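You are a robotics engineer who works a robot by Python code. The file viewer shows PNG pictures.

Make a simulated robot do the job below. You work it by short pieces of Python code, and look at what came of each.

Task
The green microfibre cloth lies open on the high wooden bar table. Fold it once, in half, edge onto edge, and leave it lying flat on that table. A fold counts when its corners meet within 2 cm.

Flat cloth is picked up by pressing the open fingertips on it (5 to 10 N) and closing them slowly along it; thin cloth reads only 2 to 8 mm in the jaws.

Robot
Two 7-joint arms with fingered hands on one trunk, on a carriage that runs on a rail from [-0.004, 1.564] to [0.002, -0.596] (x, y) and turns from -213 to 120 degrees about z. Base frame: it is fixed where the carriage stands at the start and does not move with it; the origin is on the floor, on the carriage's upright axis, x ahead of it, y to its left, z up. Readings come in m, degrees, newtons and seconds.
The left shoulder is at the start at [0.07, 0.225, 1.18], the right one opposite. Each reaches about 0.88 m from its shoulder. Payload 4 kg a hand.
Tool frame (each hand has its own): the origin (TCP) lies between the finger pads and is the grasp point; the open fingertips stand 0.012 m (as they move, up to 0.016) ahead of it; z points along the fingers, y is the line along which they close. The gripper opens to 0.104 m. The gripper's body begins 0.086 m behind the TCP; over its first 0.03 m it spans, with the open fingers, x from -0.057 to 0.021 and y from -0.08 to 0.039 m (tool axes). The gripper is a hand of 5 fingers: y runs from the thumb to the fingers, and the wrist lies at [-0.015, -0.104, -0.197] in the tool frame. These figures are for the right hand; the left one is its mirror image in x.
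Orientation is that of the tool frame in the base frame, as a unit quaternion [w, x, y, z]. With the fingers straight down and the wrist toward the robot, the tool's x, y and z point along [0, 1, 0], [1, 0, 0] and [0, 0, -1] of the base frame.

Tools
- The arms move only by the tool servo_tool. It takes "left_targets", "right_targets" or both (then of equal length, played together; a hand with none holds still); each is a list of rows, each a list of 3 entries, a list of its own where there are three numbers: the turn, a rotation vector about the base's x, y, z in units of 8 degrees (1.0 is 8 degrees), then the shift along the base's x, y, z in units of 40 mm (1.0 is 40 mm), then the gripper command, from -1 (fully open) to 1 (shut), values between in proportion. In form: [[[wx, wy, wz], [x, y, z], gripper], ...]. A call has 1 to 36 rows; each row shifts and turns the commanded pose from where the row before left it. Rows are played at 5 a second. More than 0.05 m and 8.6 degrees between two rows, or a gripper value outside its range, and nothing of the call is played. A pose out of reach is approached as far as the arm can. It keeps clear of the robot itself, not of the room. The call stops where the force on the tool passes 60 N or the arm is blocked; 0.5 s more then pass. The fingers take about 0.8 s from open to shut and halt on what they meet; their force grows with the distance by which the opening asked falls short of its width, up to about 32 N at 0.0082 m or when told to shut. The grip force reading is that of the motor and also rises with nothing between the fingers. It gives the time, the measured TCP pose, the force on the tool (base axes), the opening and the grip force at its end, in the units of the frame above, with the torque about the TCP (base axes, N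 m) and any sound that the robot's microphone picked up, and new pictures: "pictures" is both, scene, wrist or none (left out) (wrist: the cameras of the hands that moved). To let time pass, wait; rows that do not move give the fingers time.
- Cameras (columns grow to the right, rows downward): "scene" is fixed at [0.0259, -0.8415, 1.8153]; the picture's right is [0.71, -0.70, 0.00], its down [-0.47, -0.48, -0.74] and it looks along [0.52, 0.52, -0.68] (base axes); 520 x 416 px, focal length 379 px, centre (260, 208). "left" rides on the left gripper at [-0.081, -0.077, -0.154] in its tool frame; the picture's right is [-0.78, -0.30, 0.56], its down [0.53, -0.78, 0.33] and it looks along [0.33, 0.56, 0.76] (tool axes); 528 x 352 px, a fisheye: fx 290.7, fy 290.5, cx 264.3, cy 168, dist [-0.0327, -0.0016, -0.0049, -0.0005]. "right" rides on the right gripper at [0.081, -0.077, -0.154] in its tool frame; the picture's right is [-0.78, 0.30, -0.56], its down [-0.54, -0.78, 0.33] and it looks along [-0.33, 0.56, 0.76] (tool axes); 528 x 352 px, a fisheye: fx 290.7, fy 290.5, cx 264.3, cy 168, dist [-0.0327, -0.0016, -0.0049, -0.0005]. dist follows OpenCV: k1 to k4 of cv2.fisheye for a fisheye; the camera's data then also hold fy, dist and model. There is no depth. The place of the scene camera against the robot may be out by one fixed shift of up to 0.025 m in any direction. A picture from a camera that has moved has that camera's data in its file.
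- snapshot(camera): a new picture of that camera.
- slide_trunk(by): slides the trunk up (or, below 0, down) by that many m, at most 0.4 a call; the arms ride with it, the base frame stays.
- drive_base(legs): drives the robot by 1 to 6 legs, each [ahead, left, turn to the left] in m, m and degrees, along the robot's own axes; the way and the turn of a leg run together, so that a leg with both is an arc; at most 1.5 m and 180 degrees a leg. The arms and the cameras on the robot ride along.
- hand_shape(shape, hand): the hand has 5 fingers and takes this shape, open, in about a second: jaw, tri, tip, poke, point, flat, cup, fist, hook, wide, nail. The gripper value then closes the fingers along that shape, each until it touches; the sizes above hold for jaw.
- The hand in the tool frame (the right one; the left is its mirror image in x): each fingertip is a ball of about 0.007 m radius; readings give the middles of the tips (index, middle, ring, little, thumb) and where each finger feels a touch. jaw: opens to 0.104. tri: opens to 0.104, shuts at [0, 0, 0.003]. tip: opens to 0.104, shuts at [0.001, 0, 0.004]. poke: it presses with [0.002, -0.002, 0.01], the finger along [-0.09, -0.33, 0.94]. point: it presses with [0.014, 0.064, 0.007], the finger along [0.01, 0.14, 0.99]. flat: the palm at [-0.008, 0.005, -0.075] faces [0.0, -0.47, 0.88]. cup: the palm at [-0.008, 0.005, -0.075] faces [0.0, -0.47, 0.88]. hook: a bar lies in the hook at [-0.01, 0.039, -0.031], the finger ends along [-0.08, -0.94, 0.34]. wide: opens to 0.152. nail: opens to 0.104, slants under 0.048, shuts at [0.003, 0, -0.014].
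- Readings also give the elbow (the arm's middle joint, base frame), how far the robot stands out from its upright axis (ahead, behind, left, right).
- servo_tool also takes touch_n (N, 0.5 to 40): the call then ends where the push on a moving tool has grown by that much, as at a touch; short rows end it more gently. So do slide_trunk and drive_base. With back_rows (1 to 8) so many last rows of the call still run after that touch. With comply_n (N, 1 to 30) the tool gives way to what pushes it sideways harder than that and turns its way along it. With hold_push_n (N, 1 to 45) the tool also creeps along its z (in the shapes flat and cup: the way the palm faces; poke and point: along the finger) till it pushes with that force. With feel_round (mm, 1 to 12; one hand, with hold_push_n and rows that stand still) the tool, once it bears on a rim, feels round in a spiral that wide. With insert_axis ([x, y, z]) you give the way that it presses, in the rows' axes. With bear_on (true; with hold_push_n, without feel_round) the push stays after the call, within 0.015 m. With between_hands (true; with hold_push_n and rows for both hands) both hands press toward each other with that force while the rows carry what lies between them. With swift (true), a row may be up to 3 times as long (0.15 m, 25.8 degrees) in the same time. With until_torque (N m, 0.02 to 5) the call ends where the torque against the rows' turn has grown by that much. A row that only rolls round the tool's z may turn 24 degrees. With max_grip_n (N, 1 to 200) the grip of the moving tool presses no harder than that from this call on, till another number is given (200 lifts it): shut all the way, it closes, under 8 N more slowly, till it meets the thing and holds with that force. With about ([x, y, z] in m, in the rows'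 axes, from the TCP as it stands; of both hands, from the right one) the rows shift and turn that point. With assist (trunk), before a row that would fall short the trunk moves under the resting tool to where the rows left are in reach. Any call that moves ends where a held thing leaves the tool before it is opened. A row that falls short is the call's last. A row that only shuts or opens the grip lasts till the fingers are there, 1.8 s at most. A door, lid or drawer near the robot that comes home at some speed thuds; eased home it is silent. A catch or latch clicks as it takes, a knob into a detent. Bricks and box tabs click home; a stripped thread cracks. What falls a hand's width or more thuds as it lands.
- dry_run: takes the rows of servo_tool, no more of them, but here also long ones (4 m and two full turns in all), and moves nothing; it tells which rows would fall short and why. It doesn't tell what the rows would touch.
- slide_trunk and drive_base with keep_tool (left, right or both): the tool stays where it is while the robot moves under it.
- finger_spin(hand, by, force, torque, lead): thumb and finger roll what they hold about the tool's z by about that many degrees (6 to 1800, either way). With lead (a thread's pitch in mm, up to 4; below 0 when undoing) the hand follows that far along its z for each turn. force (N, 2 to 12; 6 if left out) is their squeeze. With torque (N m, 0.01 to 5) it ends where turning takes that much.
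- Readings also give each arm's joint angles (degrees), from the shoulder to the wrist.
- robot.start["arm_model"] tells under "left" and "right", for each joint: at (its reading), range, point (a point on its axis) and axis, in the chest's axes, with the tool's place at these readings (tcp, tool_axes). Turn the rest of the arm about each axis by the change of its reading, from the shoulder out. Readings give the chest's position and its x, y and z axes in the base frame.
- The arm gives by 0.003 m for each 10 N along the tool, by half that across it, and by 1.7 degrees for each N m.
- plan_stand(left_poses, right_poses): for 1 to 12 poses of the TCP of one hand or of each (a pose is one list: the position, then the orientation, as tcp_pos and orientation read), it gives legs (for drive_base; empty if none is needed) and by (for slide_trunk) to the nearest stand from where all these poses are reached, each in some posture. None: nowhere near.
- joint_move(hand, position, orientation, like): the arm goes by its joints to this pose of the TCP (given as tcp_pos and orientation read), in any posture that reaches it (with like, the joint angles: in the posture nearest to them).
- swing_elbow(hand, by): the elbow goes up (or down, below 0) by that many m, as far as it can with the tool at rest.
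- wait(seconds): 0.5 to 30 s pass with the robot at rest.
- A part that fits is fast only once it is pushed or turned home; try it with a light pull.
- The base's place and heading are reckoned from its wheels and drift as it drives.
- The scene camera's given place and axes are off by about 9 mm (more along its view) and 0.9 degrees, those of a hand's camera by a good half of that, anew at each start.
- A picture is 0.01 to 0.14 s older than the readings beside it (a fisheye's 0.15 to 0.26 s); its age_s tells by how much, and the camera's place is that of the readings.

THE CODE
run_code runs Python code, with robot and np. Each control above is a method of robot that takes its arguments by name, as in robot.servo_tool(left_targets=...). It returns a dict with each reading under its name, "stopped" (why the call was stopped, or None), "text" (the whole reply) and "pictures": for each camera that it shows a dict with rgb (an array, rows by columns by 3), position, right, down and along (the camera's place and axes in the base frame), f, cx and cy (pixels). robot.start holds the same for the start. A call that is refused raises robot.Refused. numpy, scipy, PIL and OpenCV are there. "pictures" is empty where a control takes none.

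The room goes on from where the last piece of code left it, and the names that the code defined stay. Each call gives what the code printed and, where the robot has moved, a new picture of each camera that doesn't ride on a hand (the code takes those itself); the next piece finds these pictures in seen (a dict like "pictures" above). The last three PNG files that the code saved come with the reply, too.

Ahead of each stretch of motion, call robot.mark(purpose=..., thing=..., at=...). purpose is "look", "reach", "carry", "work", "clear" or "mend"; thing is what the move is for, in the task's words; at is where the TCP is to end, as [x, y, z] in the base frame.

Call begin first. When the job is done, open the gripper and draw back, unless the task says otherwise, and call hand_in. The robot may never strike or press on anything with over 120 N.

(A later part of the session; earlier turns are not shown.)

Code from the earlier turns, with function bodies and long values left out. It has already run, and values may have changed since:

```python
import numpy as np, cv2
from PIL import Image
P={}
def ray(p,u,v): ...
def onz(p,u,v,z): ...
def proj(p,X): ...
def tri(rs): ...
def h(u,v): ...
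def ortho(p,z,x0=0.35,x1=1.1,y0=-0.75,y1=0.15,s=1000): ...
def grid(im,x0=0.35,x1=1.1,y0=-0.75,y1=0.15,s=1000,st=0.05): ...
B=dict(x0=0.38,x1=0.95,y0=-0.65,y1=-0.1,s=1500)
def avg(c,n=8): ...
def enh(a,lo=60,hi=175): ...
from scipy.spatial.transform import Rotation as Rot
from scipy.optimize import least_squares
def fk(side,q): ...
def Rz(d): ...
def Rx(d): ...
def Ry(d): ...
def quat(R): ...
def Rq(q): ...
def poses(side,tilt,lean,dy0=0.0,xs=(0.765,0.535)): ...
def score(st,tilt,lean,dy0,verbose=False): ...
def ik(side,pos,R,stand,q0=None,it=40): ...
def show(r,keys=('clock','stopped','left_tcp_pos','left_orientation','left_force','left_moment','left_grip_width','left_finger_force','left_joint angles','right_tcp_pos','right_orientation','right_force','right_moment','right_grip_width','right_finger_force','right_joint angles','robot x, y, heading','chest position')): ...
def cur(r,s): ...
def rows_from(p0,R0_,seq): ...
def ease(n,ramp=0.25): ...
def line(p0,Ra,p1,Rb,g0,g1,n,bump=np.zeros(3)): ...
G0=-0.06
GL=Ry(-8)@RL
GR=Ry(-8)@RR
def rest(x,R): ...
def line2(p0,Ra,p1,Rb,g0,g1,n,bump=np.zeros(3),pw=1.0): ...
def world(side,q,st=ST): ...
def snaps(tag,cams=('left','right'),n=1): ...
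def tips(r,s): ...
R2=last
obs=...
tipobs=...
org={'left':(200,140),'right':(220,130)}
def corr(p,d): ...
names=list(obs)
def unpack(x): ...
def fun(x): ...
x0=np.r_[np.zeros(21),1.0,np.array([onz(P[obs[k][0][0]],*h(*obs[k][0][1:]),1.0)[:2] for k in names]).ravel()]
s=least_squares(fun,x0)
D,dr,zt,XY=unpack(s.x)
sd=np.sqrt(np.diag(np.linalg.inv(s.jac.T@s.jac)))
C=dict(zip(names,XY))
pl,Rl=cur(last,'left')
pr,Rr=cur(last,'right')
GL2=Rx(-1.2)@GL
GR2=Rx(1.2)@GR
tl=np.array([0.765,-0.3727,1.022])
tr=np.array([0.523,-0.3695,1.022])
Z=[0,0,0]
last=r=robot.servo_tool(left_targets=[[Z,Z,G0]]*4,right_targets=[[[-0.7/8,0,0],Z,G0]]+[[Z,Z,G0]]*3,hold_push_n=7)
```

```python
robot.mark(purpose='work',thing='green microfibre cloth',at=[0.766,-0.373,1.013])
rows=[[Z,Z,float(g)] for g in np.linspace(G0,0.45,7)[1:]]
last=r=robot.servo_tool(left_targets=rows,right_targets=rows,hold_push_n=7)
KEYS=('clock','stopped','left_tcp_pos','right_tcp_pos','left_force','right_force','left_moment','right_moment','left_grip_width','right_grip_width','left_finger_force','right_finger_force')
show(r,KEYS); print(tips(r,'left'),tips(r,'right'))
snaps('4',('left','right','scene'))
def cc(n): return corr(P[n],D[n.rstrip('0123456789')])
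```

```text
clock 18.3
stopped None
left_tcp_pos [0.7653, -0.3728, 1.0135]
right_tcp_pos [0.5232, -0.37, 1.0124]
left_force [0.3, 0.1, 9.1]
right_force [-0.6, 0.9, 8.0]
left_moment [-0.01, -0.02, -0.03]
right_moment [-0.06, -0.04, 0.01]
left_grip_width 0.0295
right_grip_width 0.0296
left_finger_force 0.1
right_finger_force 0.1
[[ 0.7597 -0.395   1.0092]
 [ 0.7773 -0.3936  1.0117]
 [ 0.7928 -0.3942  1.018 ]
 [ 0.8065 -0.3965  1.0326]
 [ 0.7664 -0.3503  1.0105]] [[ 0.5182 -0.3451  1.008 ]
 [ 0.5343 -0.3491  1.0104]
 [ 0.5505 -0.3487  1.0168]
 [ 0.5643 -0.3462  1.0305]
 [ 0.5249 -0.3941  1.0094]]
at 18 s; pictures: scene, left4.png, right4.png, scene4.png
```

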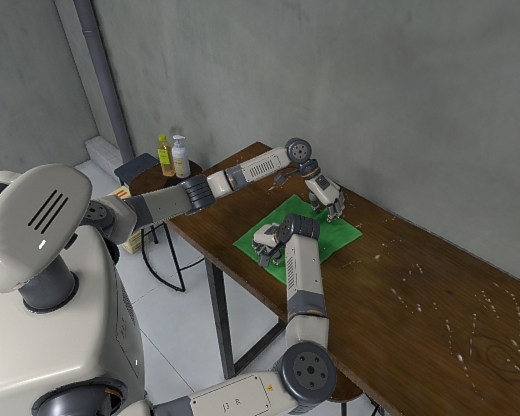

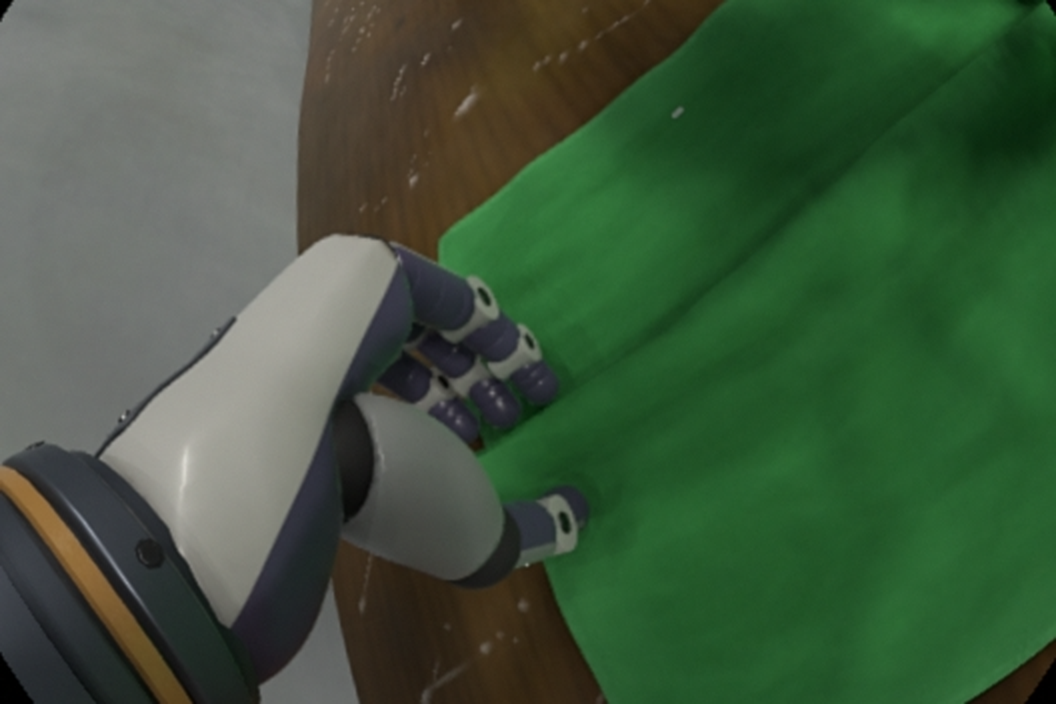

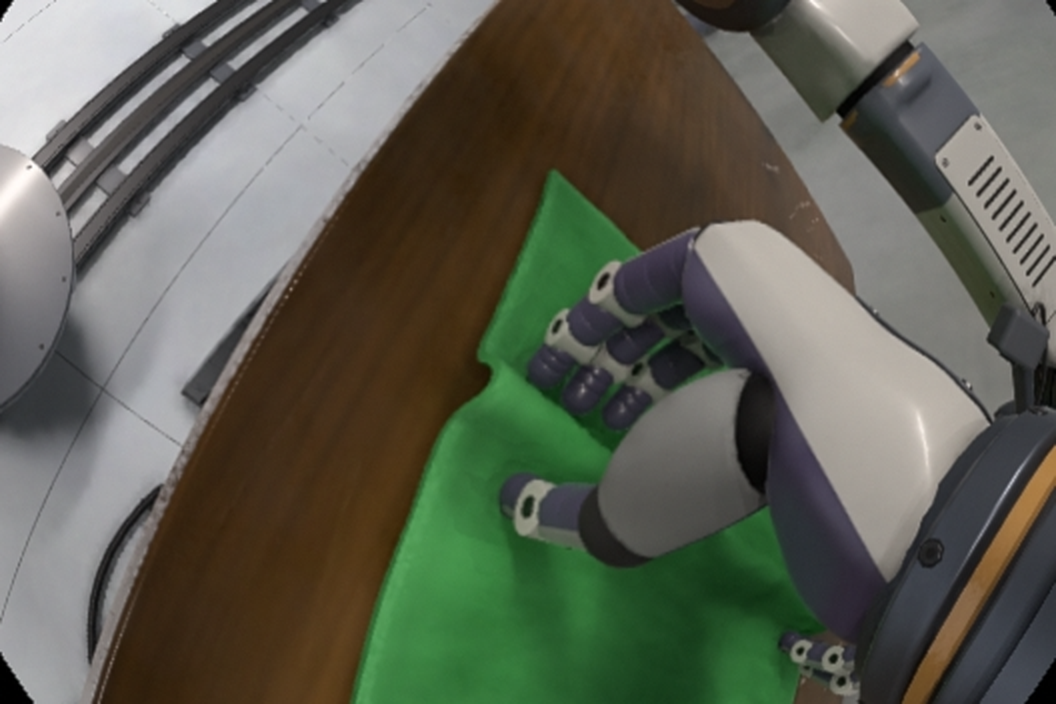

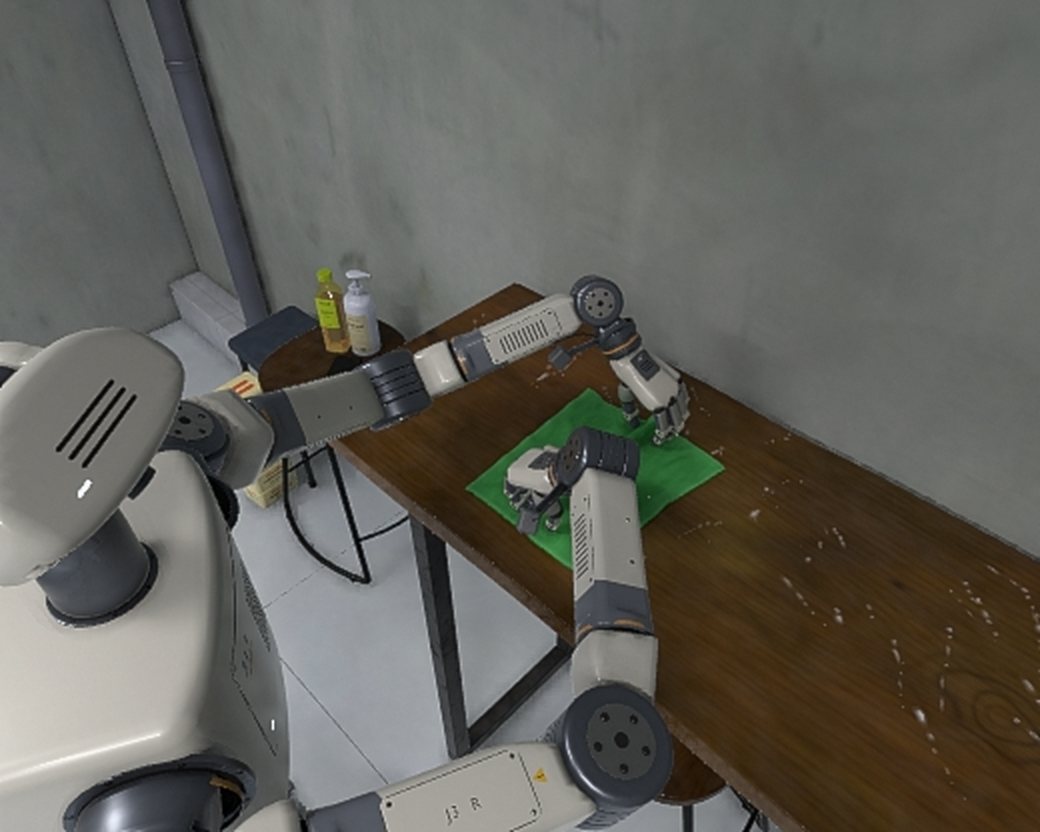

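```python
for k,(c,u,v) in [('FL',('scene4',590,389)),('FR',('scene4',724,468)),('NL',('scene4',466,488)),('FR',('left4',440,237)),('NL',('right4',553,169)),('FR',('left3',440,213)),('NL',('right3',559,153))]:
    X=onz(cc(c),*h(u,v),1.003); print(k,c,X,X[:2]-C[k])
for c,u,v in [('right3',340,700),('right4',355,700),('left3',712,2),('left4',722,2),('left3',605,700),('left4',607,700)]: print(c,onz(cc(c),*h(u,v),1.003))
for c in ('left4','right4'): Image.fromarray(grid(ortho(cc(c),1.003,**B),**B)).save(f'o_{c}.png')
```

```text
FL scene4 [ 0.786  -0.2367  1.003 ] [-0.0003 -0.0083]
FR scene4 [ 0.7894 -0.4974  1.003 ] [0.0039 0.0191]
NL scene4 [ 0.493  -0.2537  1.003 ] [ 0.0011 -0.0109]
FR left4 [ 0.7901 -0.5052  1.003 ] [0.0046 0.0113]
NL right4 [ 0.4905 -0.2543  1.003 ] [-0.0014 -0.0116]
FR left3 [ 0.7834 -0.5171  1.003 ] [-0.0021 -0.0006]
NL right3 [ 0.4909 -0.2426  1.003 ] [-0.001   0.0002]
right3 [ 0.4913 -0.476   1.003 ]
right4 [ 0.4955 -0.4738  1.003 ]
left3 [ 0.6188 -0.4902  1.003 ]
left4 [ 0.6159 -0.4878  1.003 ]
left3 [ 0.7802 -0.2852  1.003 ]
left4 [ 0.7811 -0.284   1.003 ]
at 18 s; pictures: o_left4.png, o_right4.png
```

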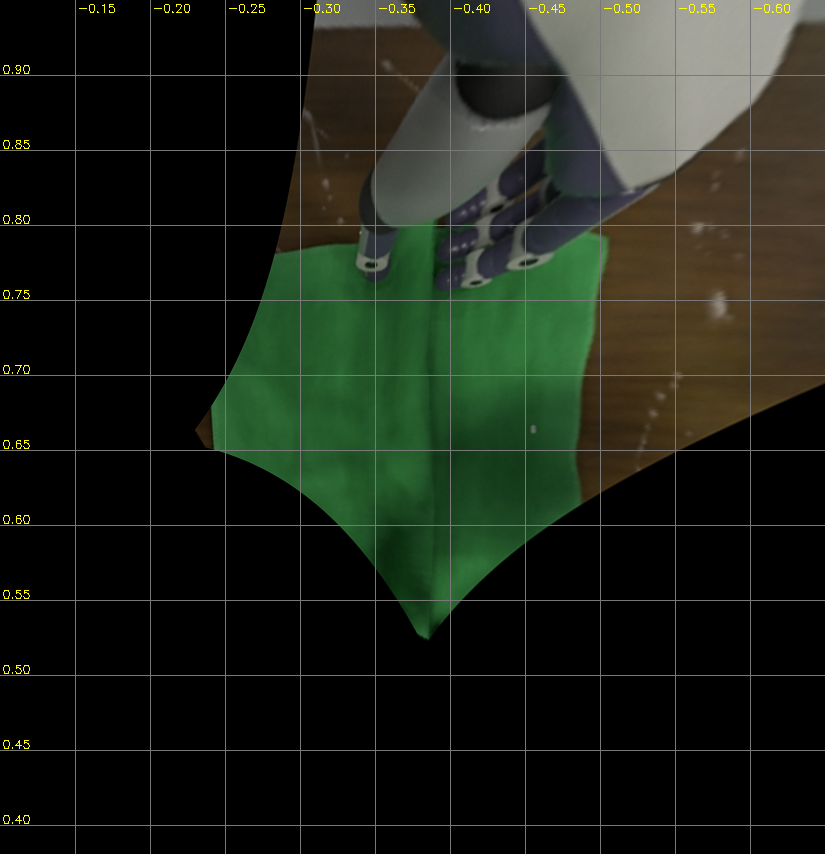

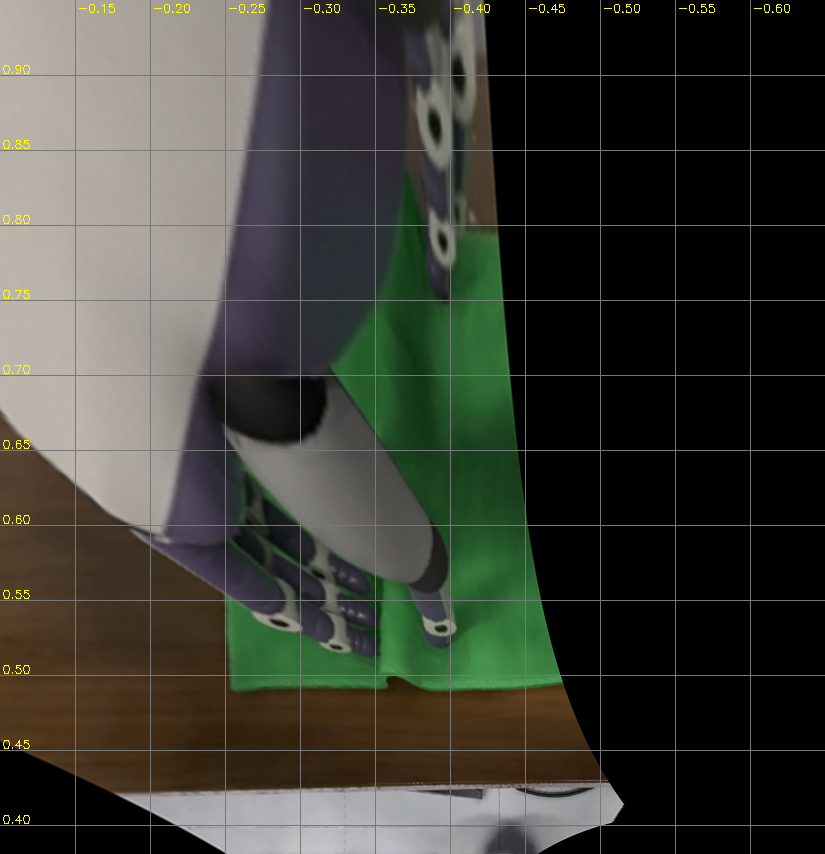

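```python
rows=[[Z,Z,float(g)] for g in np.linspace(0.45,1,7)[1:]]+[[Z,Z,1.0]]
last=r=robot.servo_tool(left_targets=rows,right_targets=rows,hold_push_n=7)
print(r['text'])
snaps('5',('left','right','scene'))
```

```text
clock: 20.6
left_tcp_pos: [0.765, -0.373, 1.0135]
left_orientation: [0.011, 0.997, 0.0, 0.07]
left_force: [-3.2, 1.8, 7.9]
left_mean force: [0.06, 0.25, 7.45]
left_moment: [-0.12, 0.12, -0.07]
left_grip_width: 0.0039
left_finger_force: 31.4
left_shape: jaw
left_fingertips: [[-0.0101, 0.0115, 0.0039], [0.0111, 0.0037, 0.0014], [0.0282, 0.0052, 0.0003], [0.0434, 0.0062, -0.0127], [-0.0035, -0.0015, -0.0005]]
left_joint angles: [59.9, 34.6, -28.8, 58.2, 73.9, -81.9, -60.4]
left_elbow: [0.4798, -0.1222, 1.1207]
right_tcp_pos: [0.5235, -0.371, 1.0131]
right_orientation: [0.071, 0.002, 0.997, 0.009]
right_force: [3.0, 1.4, 8.2]
right_mean force: [1.28, -0.31, 6.97]
right_moment: [0.11, 0.06, -0.08]
right_grip_width: 0.0062
right_finger_force: 32.5
right_shape: jaw
right_fingertips: [[0.0124, 0.0107, 0.0029], [-0.0121, 0.0069, 0.002], [-0.0267, 0.0064, 0.0003], [-0.0419, 0.0071, -0.0122], [0.0029, 0.0014, -0.0013]]
right_joint angles: [77.3, -3.3, -79.3, 70.5, 97.6, -64.9, -52.1]
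right_elbow: [0.273, -0.6878, 1.1792]
left joints allow a turn about the tool's z of: [30.0, -120.0]
right joints allow a turn about the tool's z of: [140.0, -40.0]
trunk travel left (down, up): [-0.746, 0.194]
robot x, y, heading: [0.0006, -0.3391, -27.4]
stands out: [0.752, 1.091, 1.941, 0.482]
chest position: [-0.0001, -0.3378, 1.2492]
chest axes: [[0.8885, -0.4589, 0.0021], [0.4589, 0.8885, 0.0006], [-0.0021, 0.0004, 1.0]]
at 21 s; pictures: scene, left5.png, right5.png, scene5.png
```

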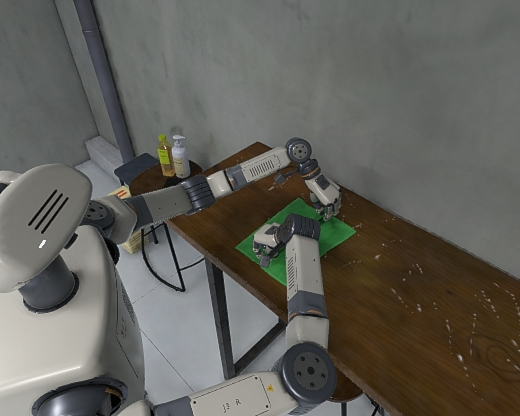

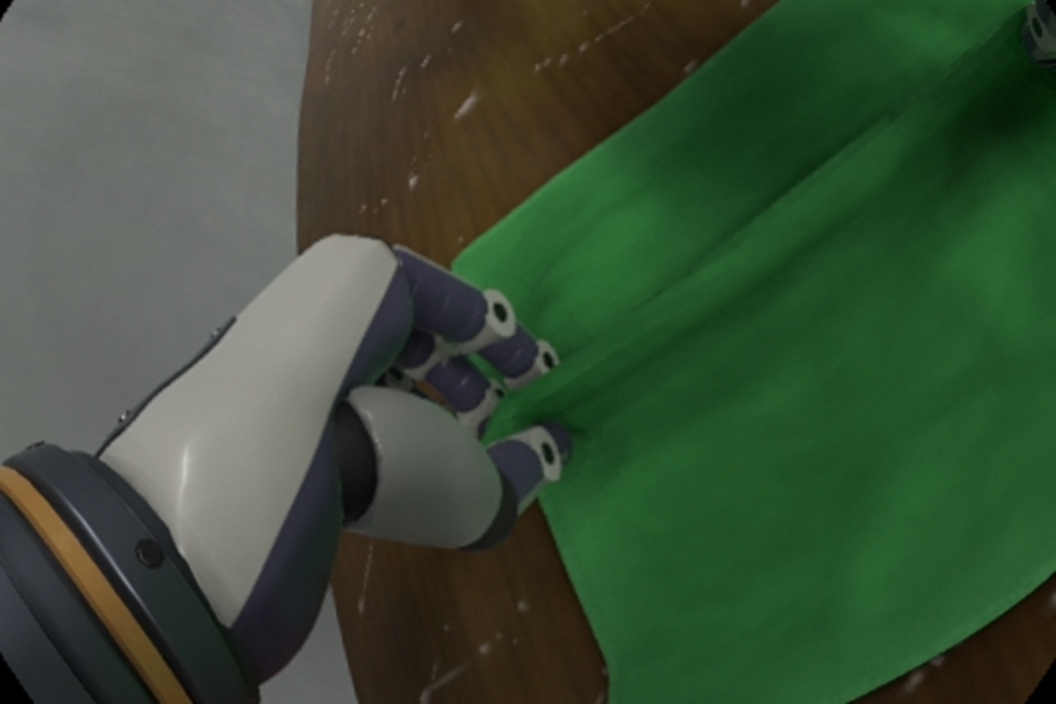

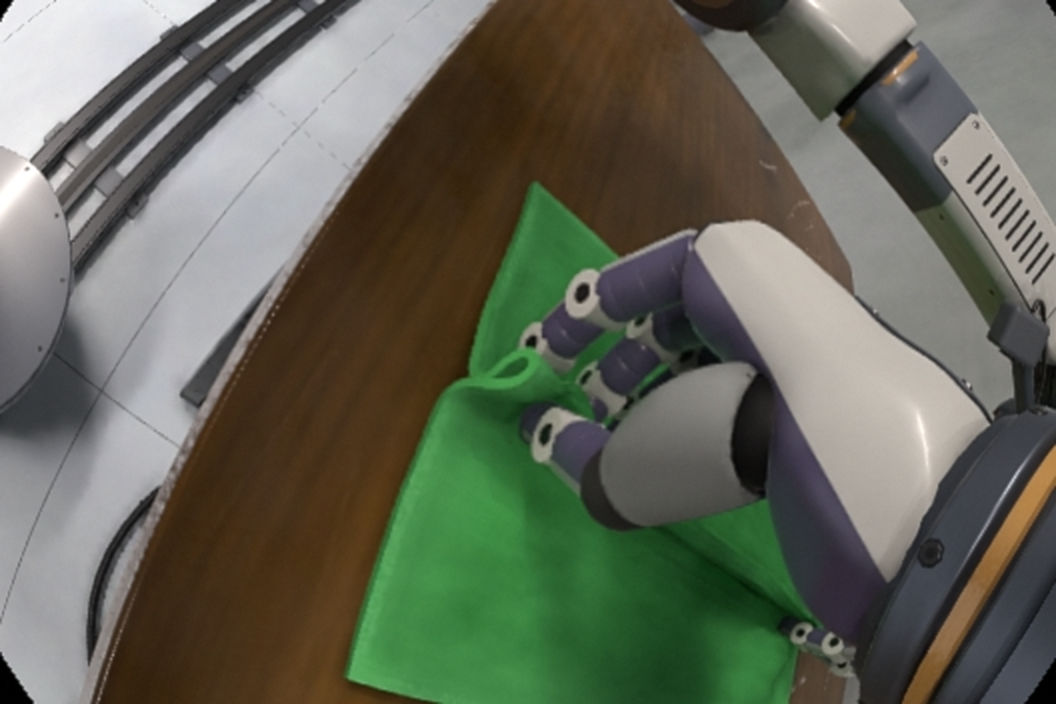

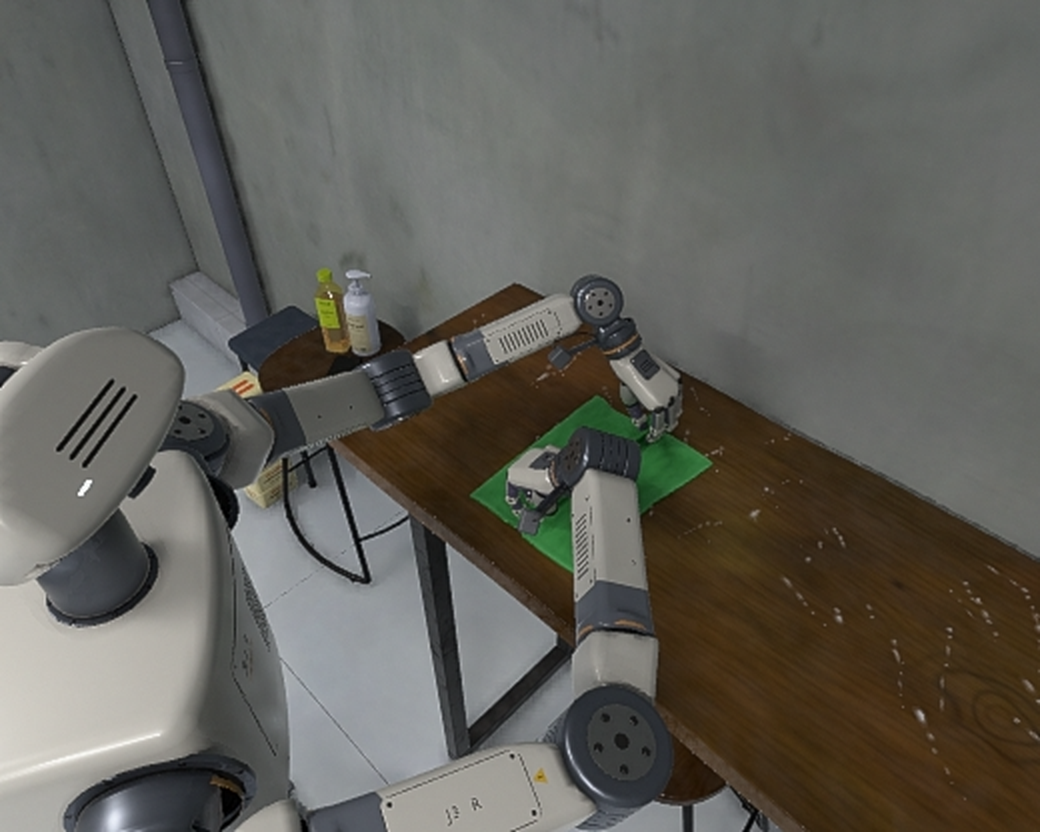

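```python
for k,(c,u,v) in [('FL',('scene5',598,395)),('FR',('scene5',712,464)),('NL',('scene5',470,495)),('FR',('left5',451,266)),('NL',('right5',535,181)),('NR',('right5',346,678))]:
    X=onz(cc(c),*h(u,v),1.003); print(k,c,X,X[:2]-C[k])
print(tips(last,'left'),tips(last,'right'))
for c in ('left5','right5'): Image.fromarray(grid(ortho(cc(c),1.003,**B),**B)).save(f'o_{c}.png')
Image.fromarray(cv2.resize(P['right5']['rgb'][130:260,200:340],None,fx=7,fy=7,interpolation=cv2.INTER_CUBIC)).save('crop.png')
```

```text
FL scene5 [ 0.7838 -0.2561  1.003 ] [-0.0026 -0.0277]
FR scene5 [ 0.7837 -0.48    1.003 ] [-0.0017  0.0365]
NL scene5 [ 0.488  -0.2678  1.003 ] [-0.0039 -0.025 ]
FR left5 [ 0.7871 -0.4825  1.003 ] [0.0016 0.034 ]
NL right5 [ 0.4873 -0.2691  1.003 ] [-0.0046 -0.0264]
NR right5 [ 0.4917 -0.4676  1.003 ] [-0.0035  0.0273]
[[ 0.7555 -0.3846  1.0085]
 [ 0.7762 -0.3767  1.0137]
 [ 0.793  -0.3782  1.0173]
 [ 0.8062 -0.3789  1.0323]
 [ 0.7615 -0.3715  1.0135]] [[ 0.5117 -0.3602  1.0087]
 [ 0.5358 -0.3641  1.013 ]
 [ 0.55   -0.3647  1.0167]
 [ 0.5633 -0.3643  1.0312]
 [ 0.5204 -0.3696  1.014 ]]
at 21 s; pictures: o_left5.png, o_right5.png, crop.png
```

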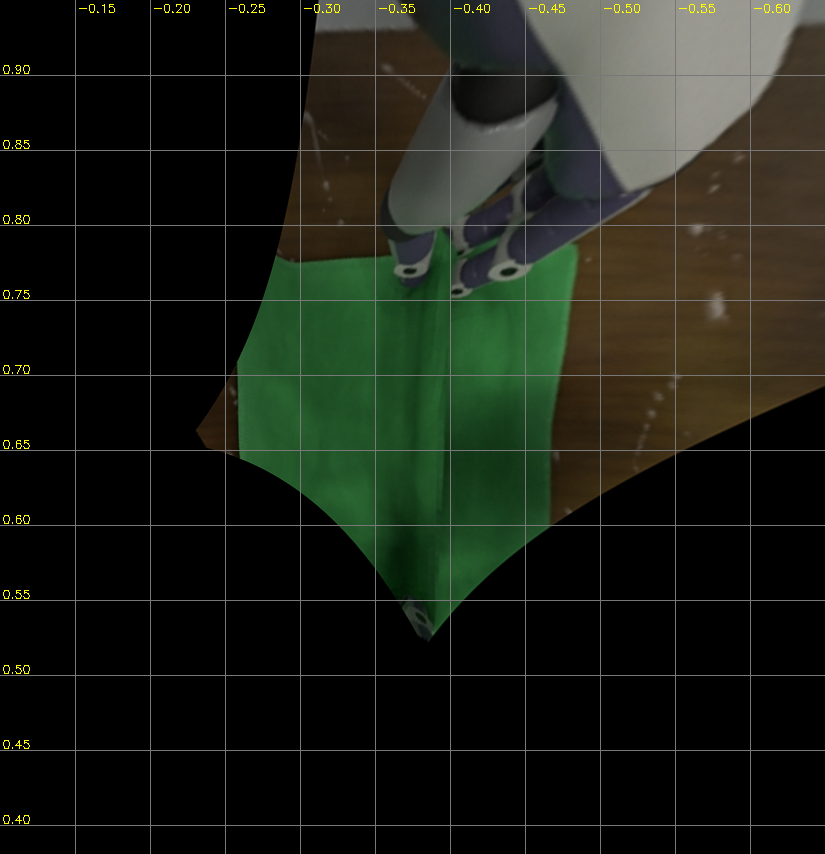

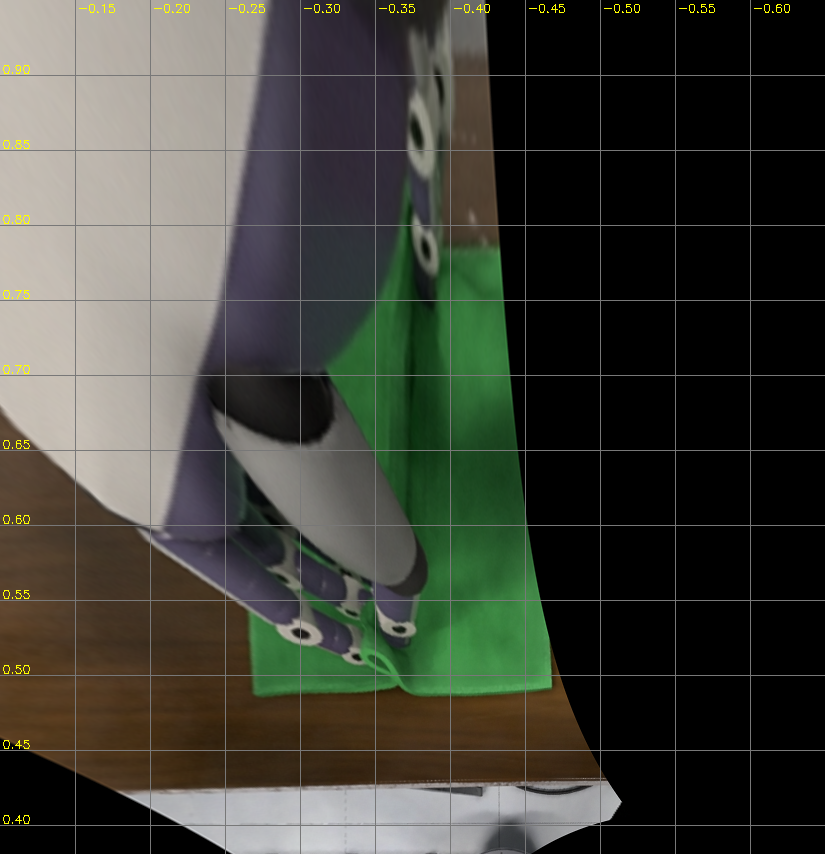

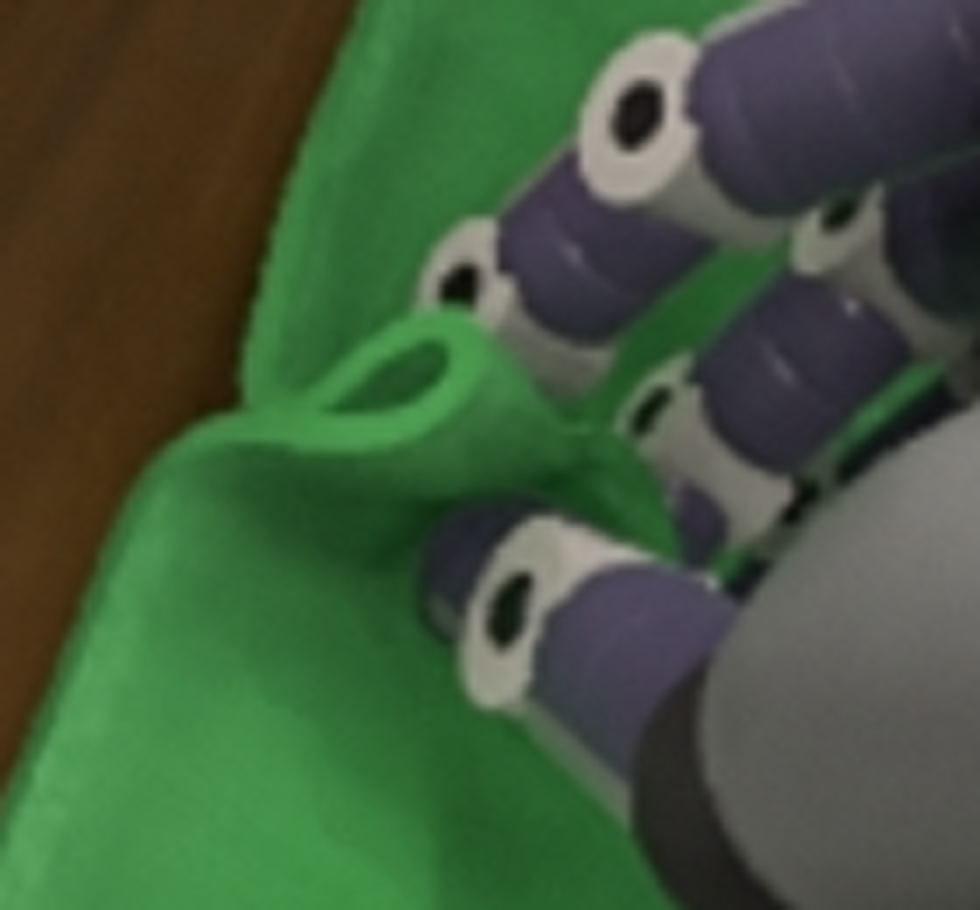

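```python
snaps('5',('left','right','scene'),n=6)
def crop(n,box,k,lo=None,hi=None,marks=()):
    a=P[n]['rgb'][box[1]:box[3],box[0]:box[2]]
    a=np.clip(a.astype(float)*1.5,0,255).astype(np.uint8)
    im=cv2.resize(a,None,fx=k,fy=k,interpolation=cv2.INTER_CUBIC)
    for X,col in marks:
        uv=(proj(cc(n),X)-box[:2]+.5)*k
        cv2.polylines(im,[uv.round().astype(np.int32)],False,col,1,cv2.LINE_AA)
    return im
xs=np.linspace(0.49,0.8,30)
L=lambda y,z:np.stack([xs,np.full(30,y),np.full(30,z)],1)
mk=[(L(-0.36,1.003),(255,0,0)),(L(-0.39,1.003),(0,0,255)),(L(-0.375,1.028),(255,255,0))]
Image.fromarray(crop('left5',(215,0,528,290),4,marks=mk)).save('a.png')
Image.fromarray(crop('right5',(220,150,450,352),5,marks=mk)).save('b.png')
Image.fromarray(crop('scene5',(280,185,365,255),12,marks=mk)).save('c.png')
```

```text
at 21 s; pictures: a.png, b.png, c.png
```

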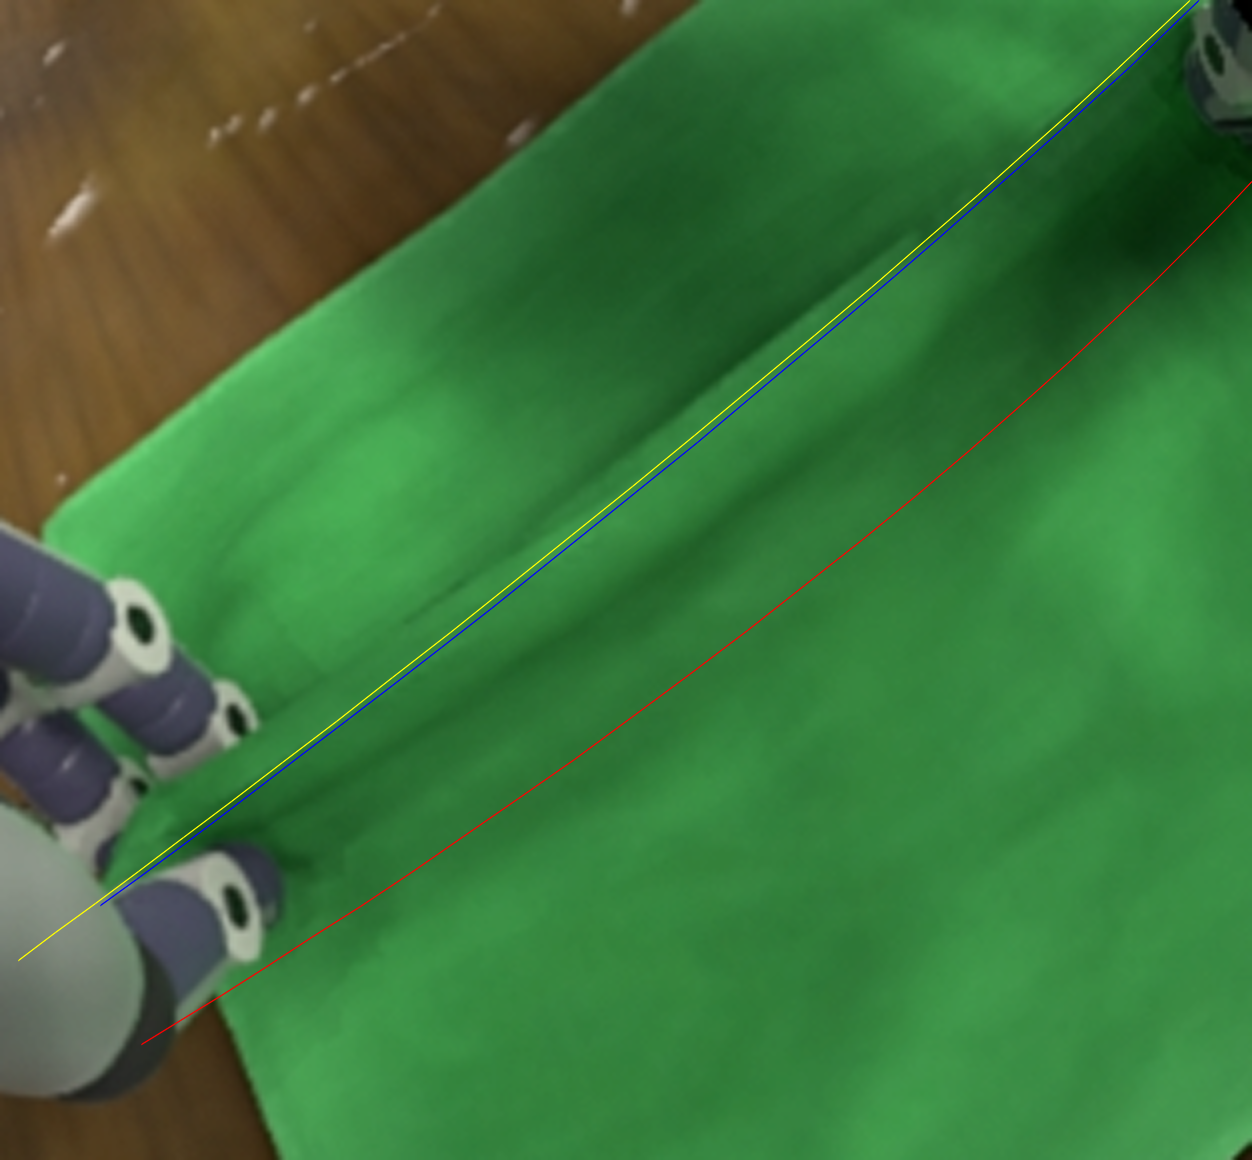

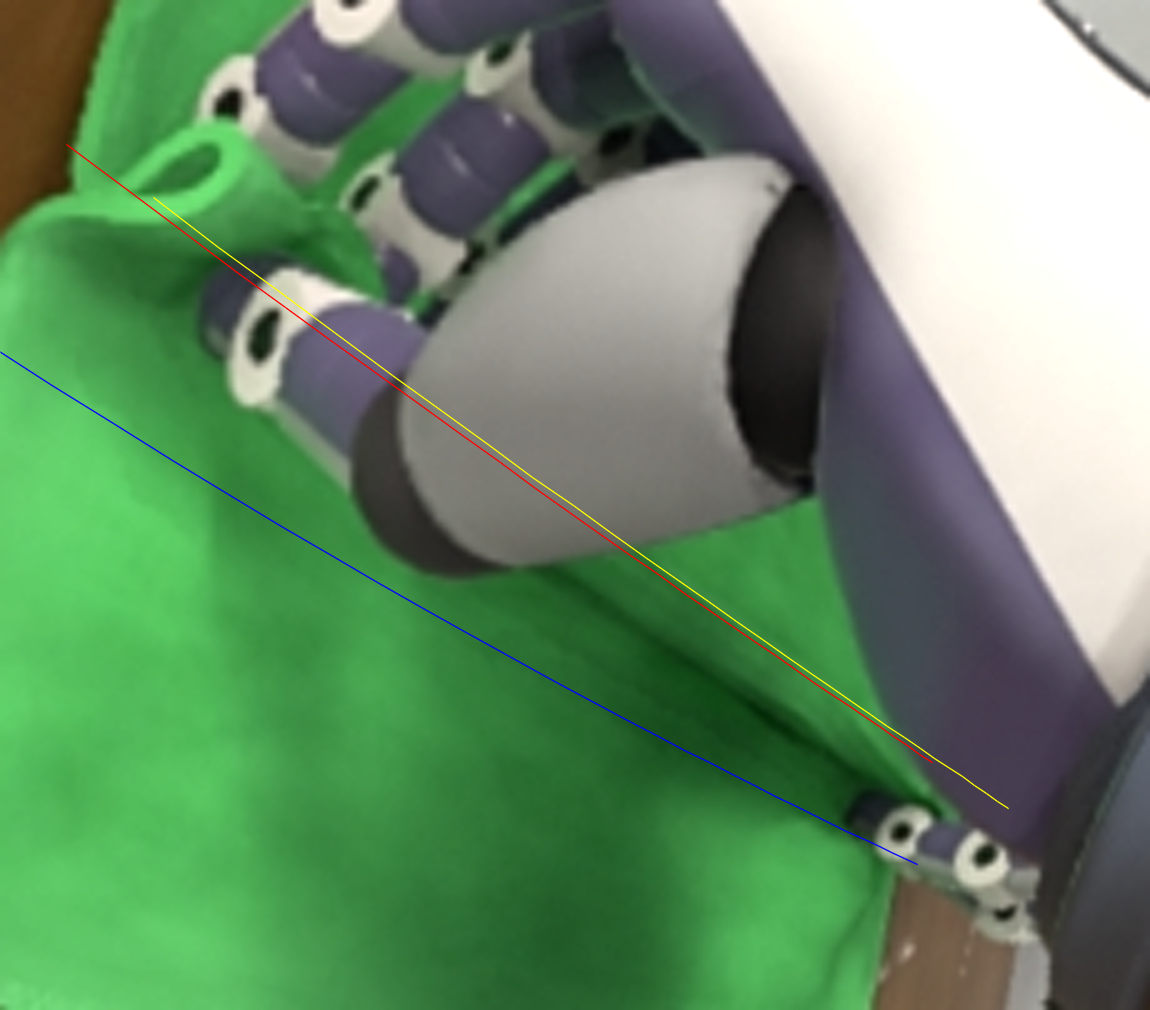

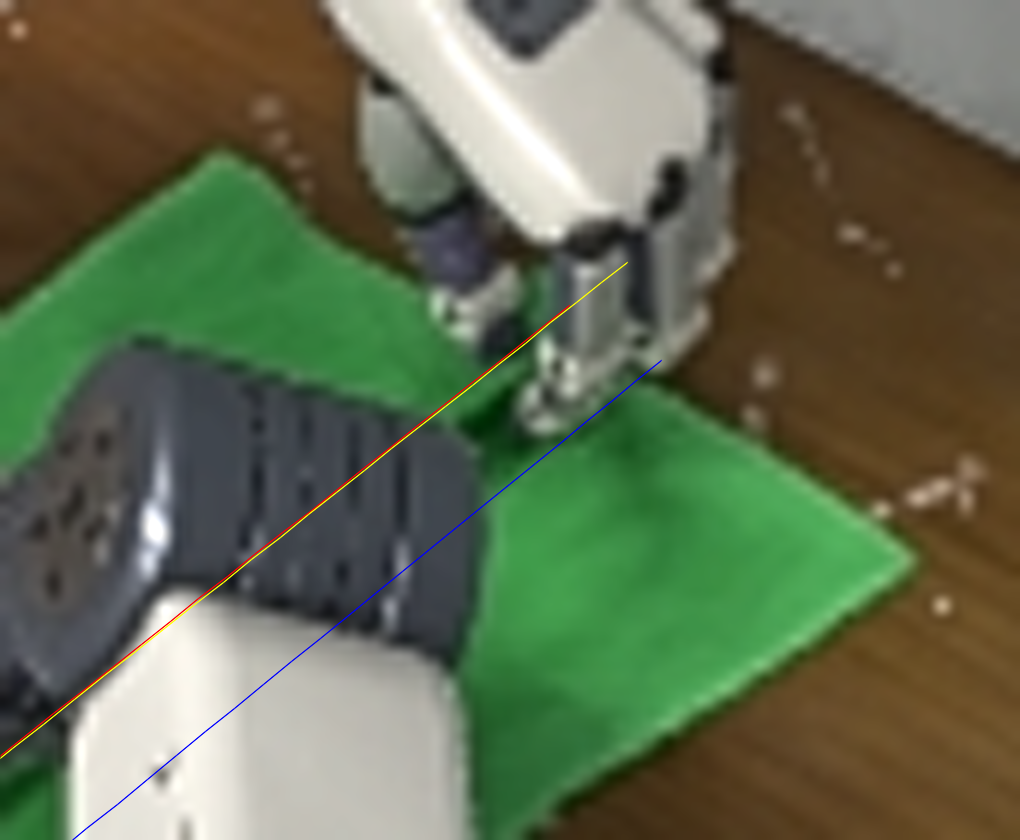

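```python
pl,Rl=cur(last,'left'); pr,Rr=cur(last,'right')
dz=np.array([0,0,0.122])
Lr=rows_from(pl,Rl,line(pl,Rl,pl+dz,Rl,1,1,11)); Rrw=rows_from(pr,Rr,line(pr,Rr,pr+dz,Rr,1,1,11))
d=robot.dry_run(left_targets=Lr,right_targets=Rrw)['text']; print(d.split('\n')[0]); assert d.startswith('every')
robot.mark(purpose='work',thing='green microfibre cloth',at=[0.765,-0.373,1.135])
last=r=robot.servo_tool(left_targets=Lr,right_targets=Rrw); show(r,KEYS+('left_joint angles','right_joint angles'))
snaps('6',('left','right','scene'),n=3)
```

```text
every row is in reach
clock 23.5
stopped None
left_tcp_pos [0.7656, -0.3727, 1.1306]
right_tcp_pos [0.5261, -0.3719, 1.1294]
left_force [-1.4, 0.1, -0.4]
right_force [0.4, 0.6, -0.1]
left_moment [0.01, -0.01, 0.03]
right_moment [-0.01, 0.01, 0.03]
left_grip_width 0.0024
right_grip_width 0.0015
left_finger_force 31.9
right_finger_force 14.8
left_joint angles [72.0, 34.2, -29.1, 57.3, 73.5, -91.9, -54.9]
right_joint angles [95.8, -3.3, -85.2, 68.9, 116.6, -65.0, -51.2]
at 24 s; pictures: scene, left6.png, right6.png, scene6.png
```

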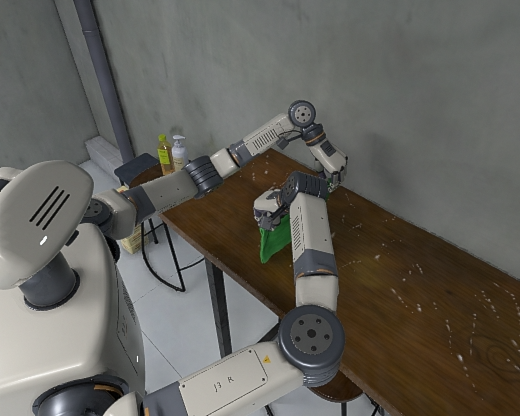

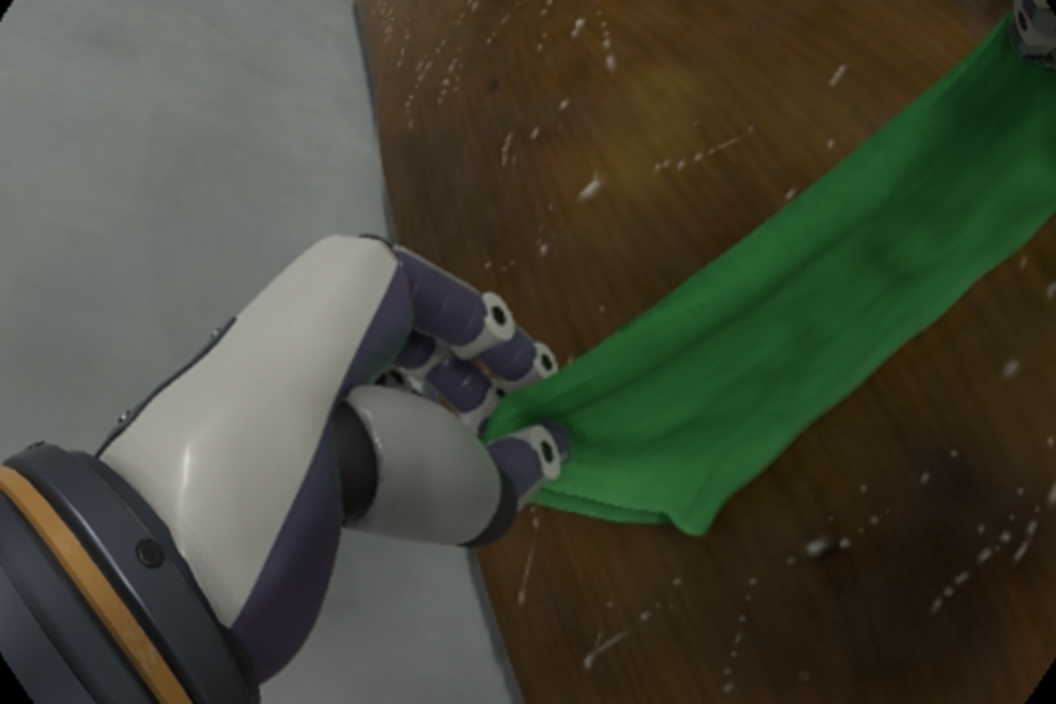

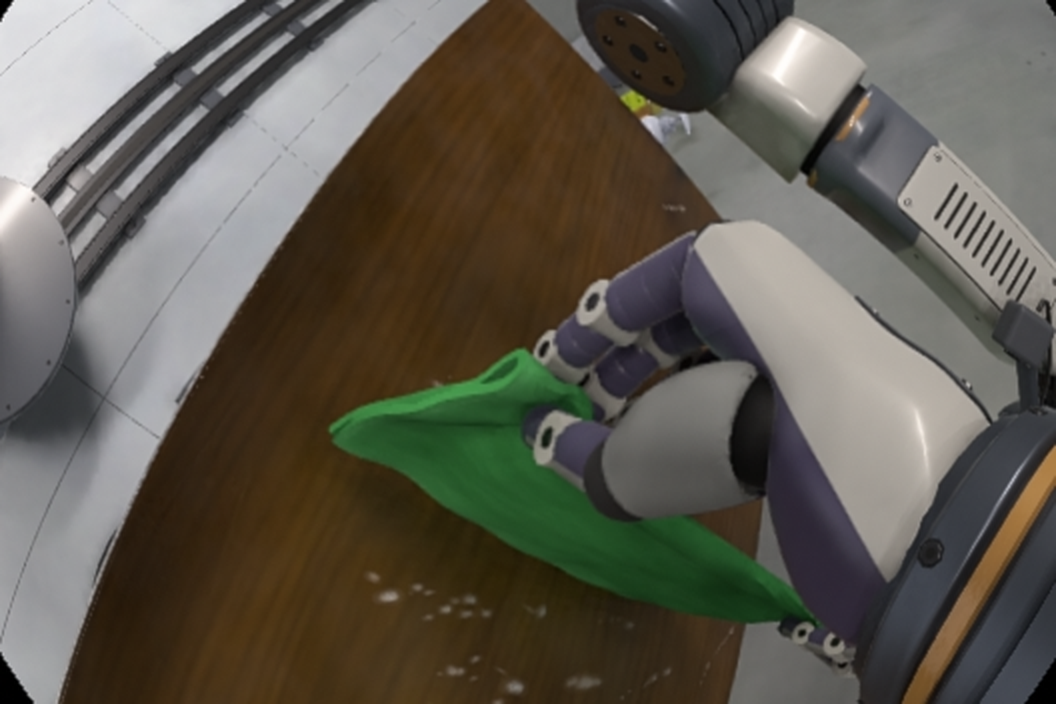

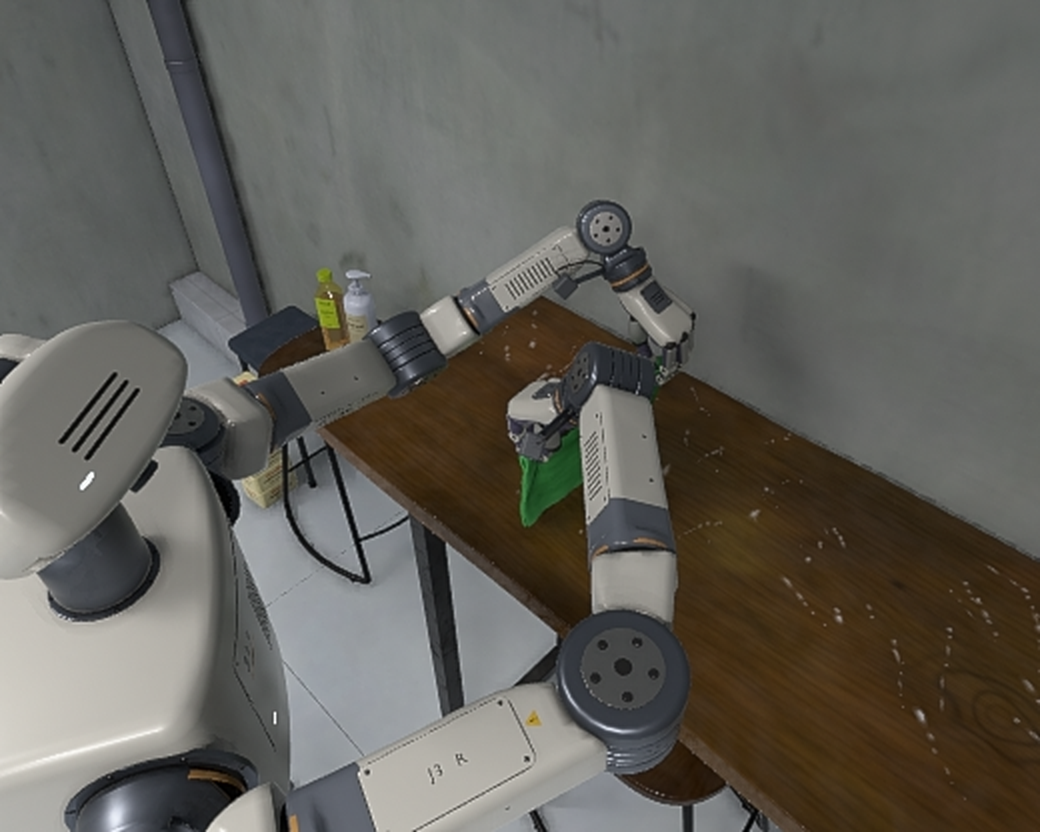

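```python
print(last['text'])
Image.fromarray(crop('left6',(240,170,420,290),6)).save('a.png')
Image.fromarray(crop('right6',(150,150,330,270),6)).save('b.png')
Image.fromarray(crop('scene6',(245,165,355,275),9)).save('c.png')
print('near corner',tri([ray(cc('right6'),*h(331,436)),ray(cc('scene6'),*h(526,526))]))
for z in (1.003,1.015): print('FL',onz(cc('left6'),*h(702,535),z),'edge',onz(cc('left6'),*h(850,395),z),onz(cc('left6'),*h(1040,230),z),'right edge',onz(cc('right6'),*h(500,538),z),onz(cc('right6'),*h(650,600),z),onz(cc('right6'),*h(750,622),z))
```

```text
clock: 23.5
left_tcp_pos: [0.7656, -0.3727, 1.1306]
left_orientation: [0.008, 0.998, 0.0, 0.07]
left_force: [-1.4, 0.1, -0.4]
left_moment: [0.01, -0.01, 0.03]
left_grip_width: 0.0024
left_finger_force: 31.9
left_shape: jaw
left_fingertips: [[-0.0085, 0.0128, 0.0046], [0.0111, 0.0036, 0.0028], [0.0287, 0.0025, 0.0], [0.0433, 0.0047, -0.0123], [-0.0035, -0.0015, -0.0005]]
left_joint angles: [72.0, 34.2, -29.1, 57.3, 73.5, -91.9, -54.9]
left_elbow: [0.501, -0.1364, 1.1835]
right_tcp_pos: [0.5261, -0.3719, 1.1294]
right_orientation: [0.068, 0.001, 0.998, 0.006]
right_force: [0.4, 0.6, -0.1]
right_moment: [-0.01, 0.01, 0.03]
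right_grip_width: 0.0015
right_finger_force: 14.8
right_shape: jaw
right_fingertips: [[0.0076, 0.0128, 0.0052], [-0.0108, 0.0074, 0.0037], [-0.0279, 0.0025, 0.0001], [-0.0419, 0.005, -0.0117], [0.0008, 0.0005, 0.0007]]
right_joint angles: [95.8, -3.3, -85.2, 68.9, 116.6, -65.0, -51.2]
right_elbow: [0.2786, -0.6906, 1.2889]
left joints allow a turn about the tool's z of: [30.0, -120.0]
right joints allow a turn about the tool's z of: [120.0, -40.0]
trunk travel left (down, up): [-0.746, 0.194]
robot x, y, heading: [0.0006, -0.3391, -27.4]
stands out: [0.753, 1.091, 1.941, 0.482]
chest position: [0.0011, -0.3388, 1.2539]
chest axes: [[0.8885, -0.459, 0.0001], [0.459, 0.8885, 0.0], [-0.0001, 0.0, 1.0]]
near corner (array([ 0.4913, -0.3793,  1.0264]), [np.float64(0.001114815590776005), np.float64(0.0011148155907759064)])
FL [ 0.7793 -0.3436  1.003 ] edge [ 0.6811 -0.3633  1.003 ] [ 0.552 -0.365  1.003] right edge [ 0.6147 -0.3743  1.003 ] [ 0.7643 -0.3665  1.003 ] [ 0.9328 -0.3455  1.003 ]
FL [ 0.7742 -0.3414  1.015 ] edge [ 0.6803 -0.3602  1.015 ] [ 0.557  -0.3618  1.015 ] right edge [ 0.6059 -0.3781  1.015 ] [ 0.7486 -0.3706  1.015 ] [ 0.9095 -0.3506  1.015 ]
at 24 s; pictures: a.png, b.png, c.png
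```

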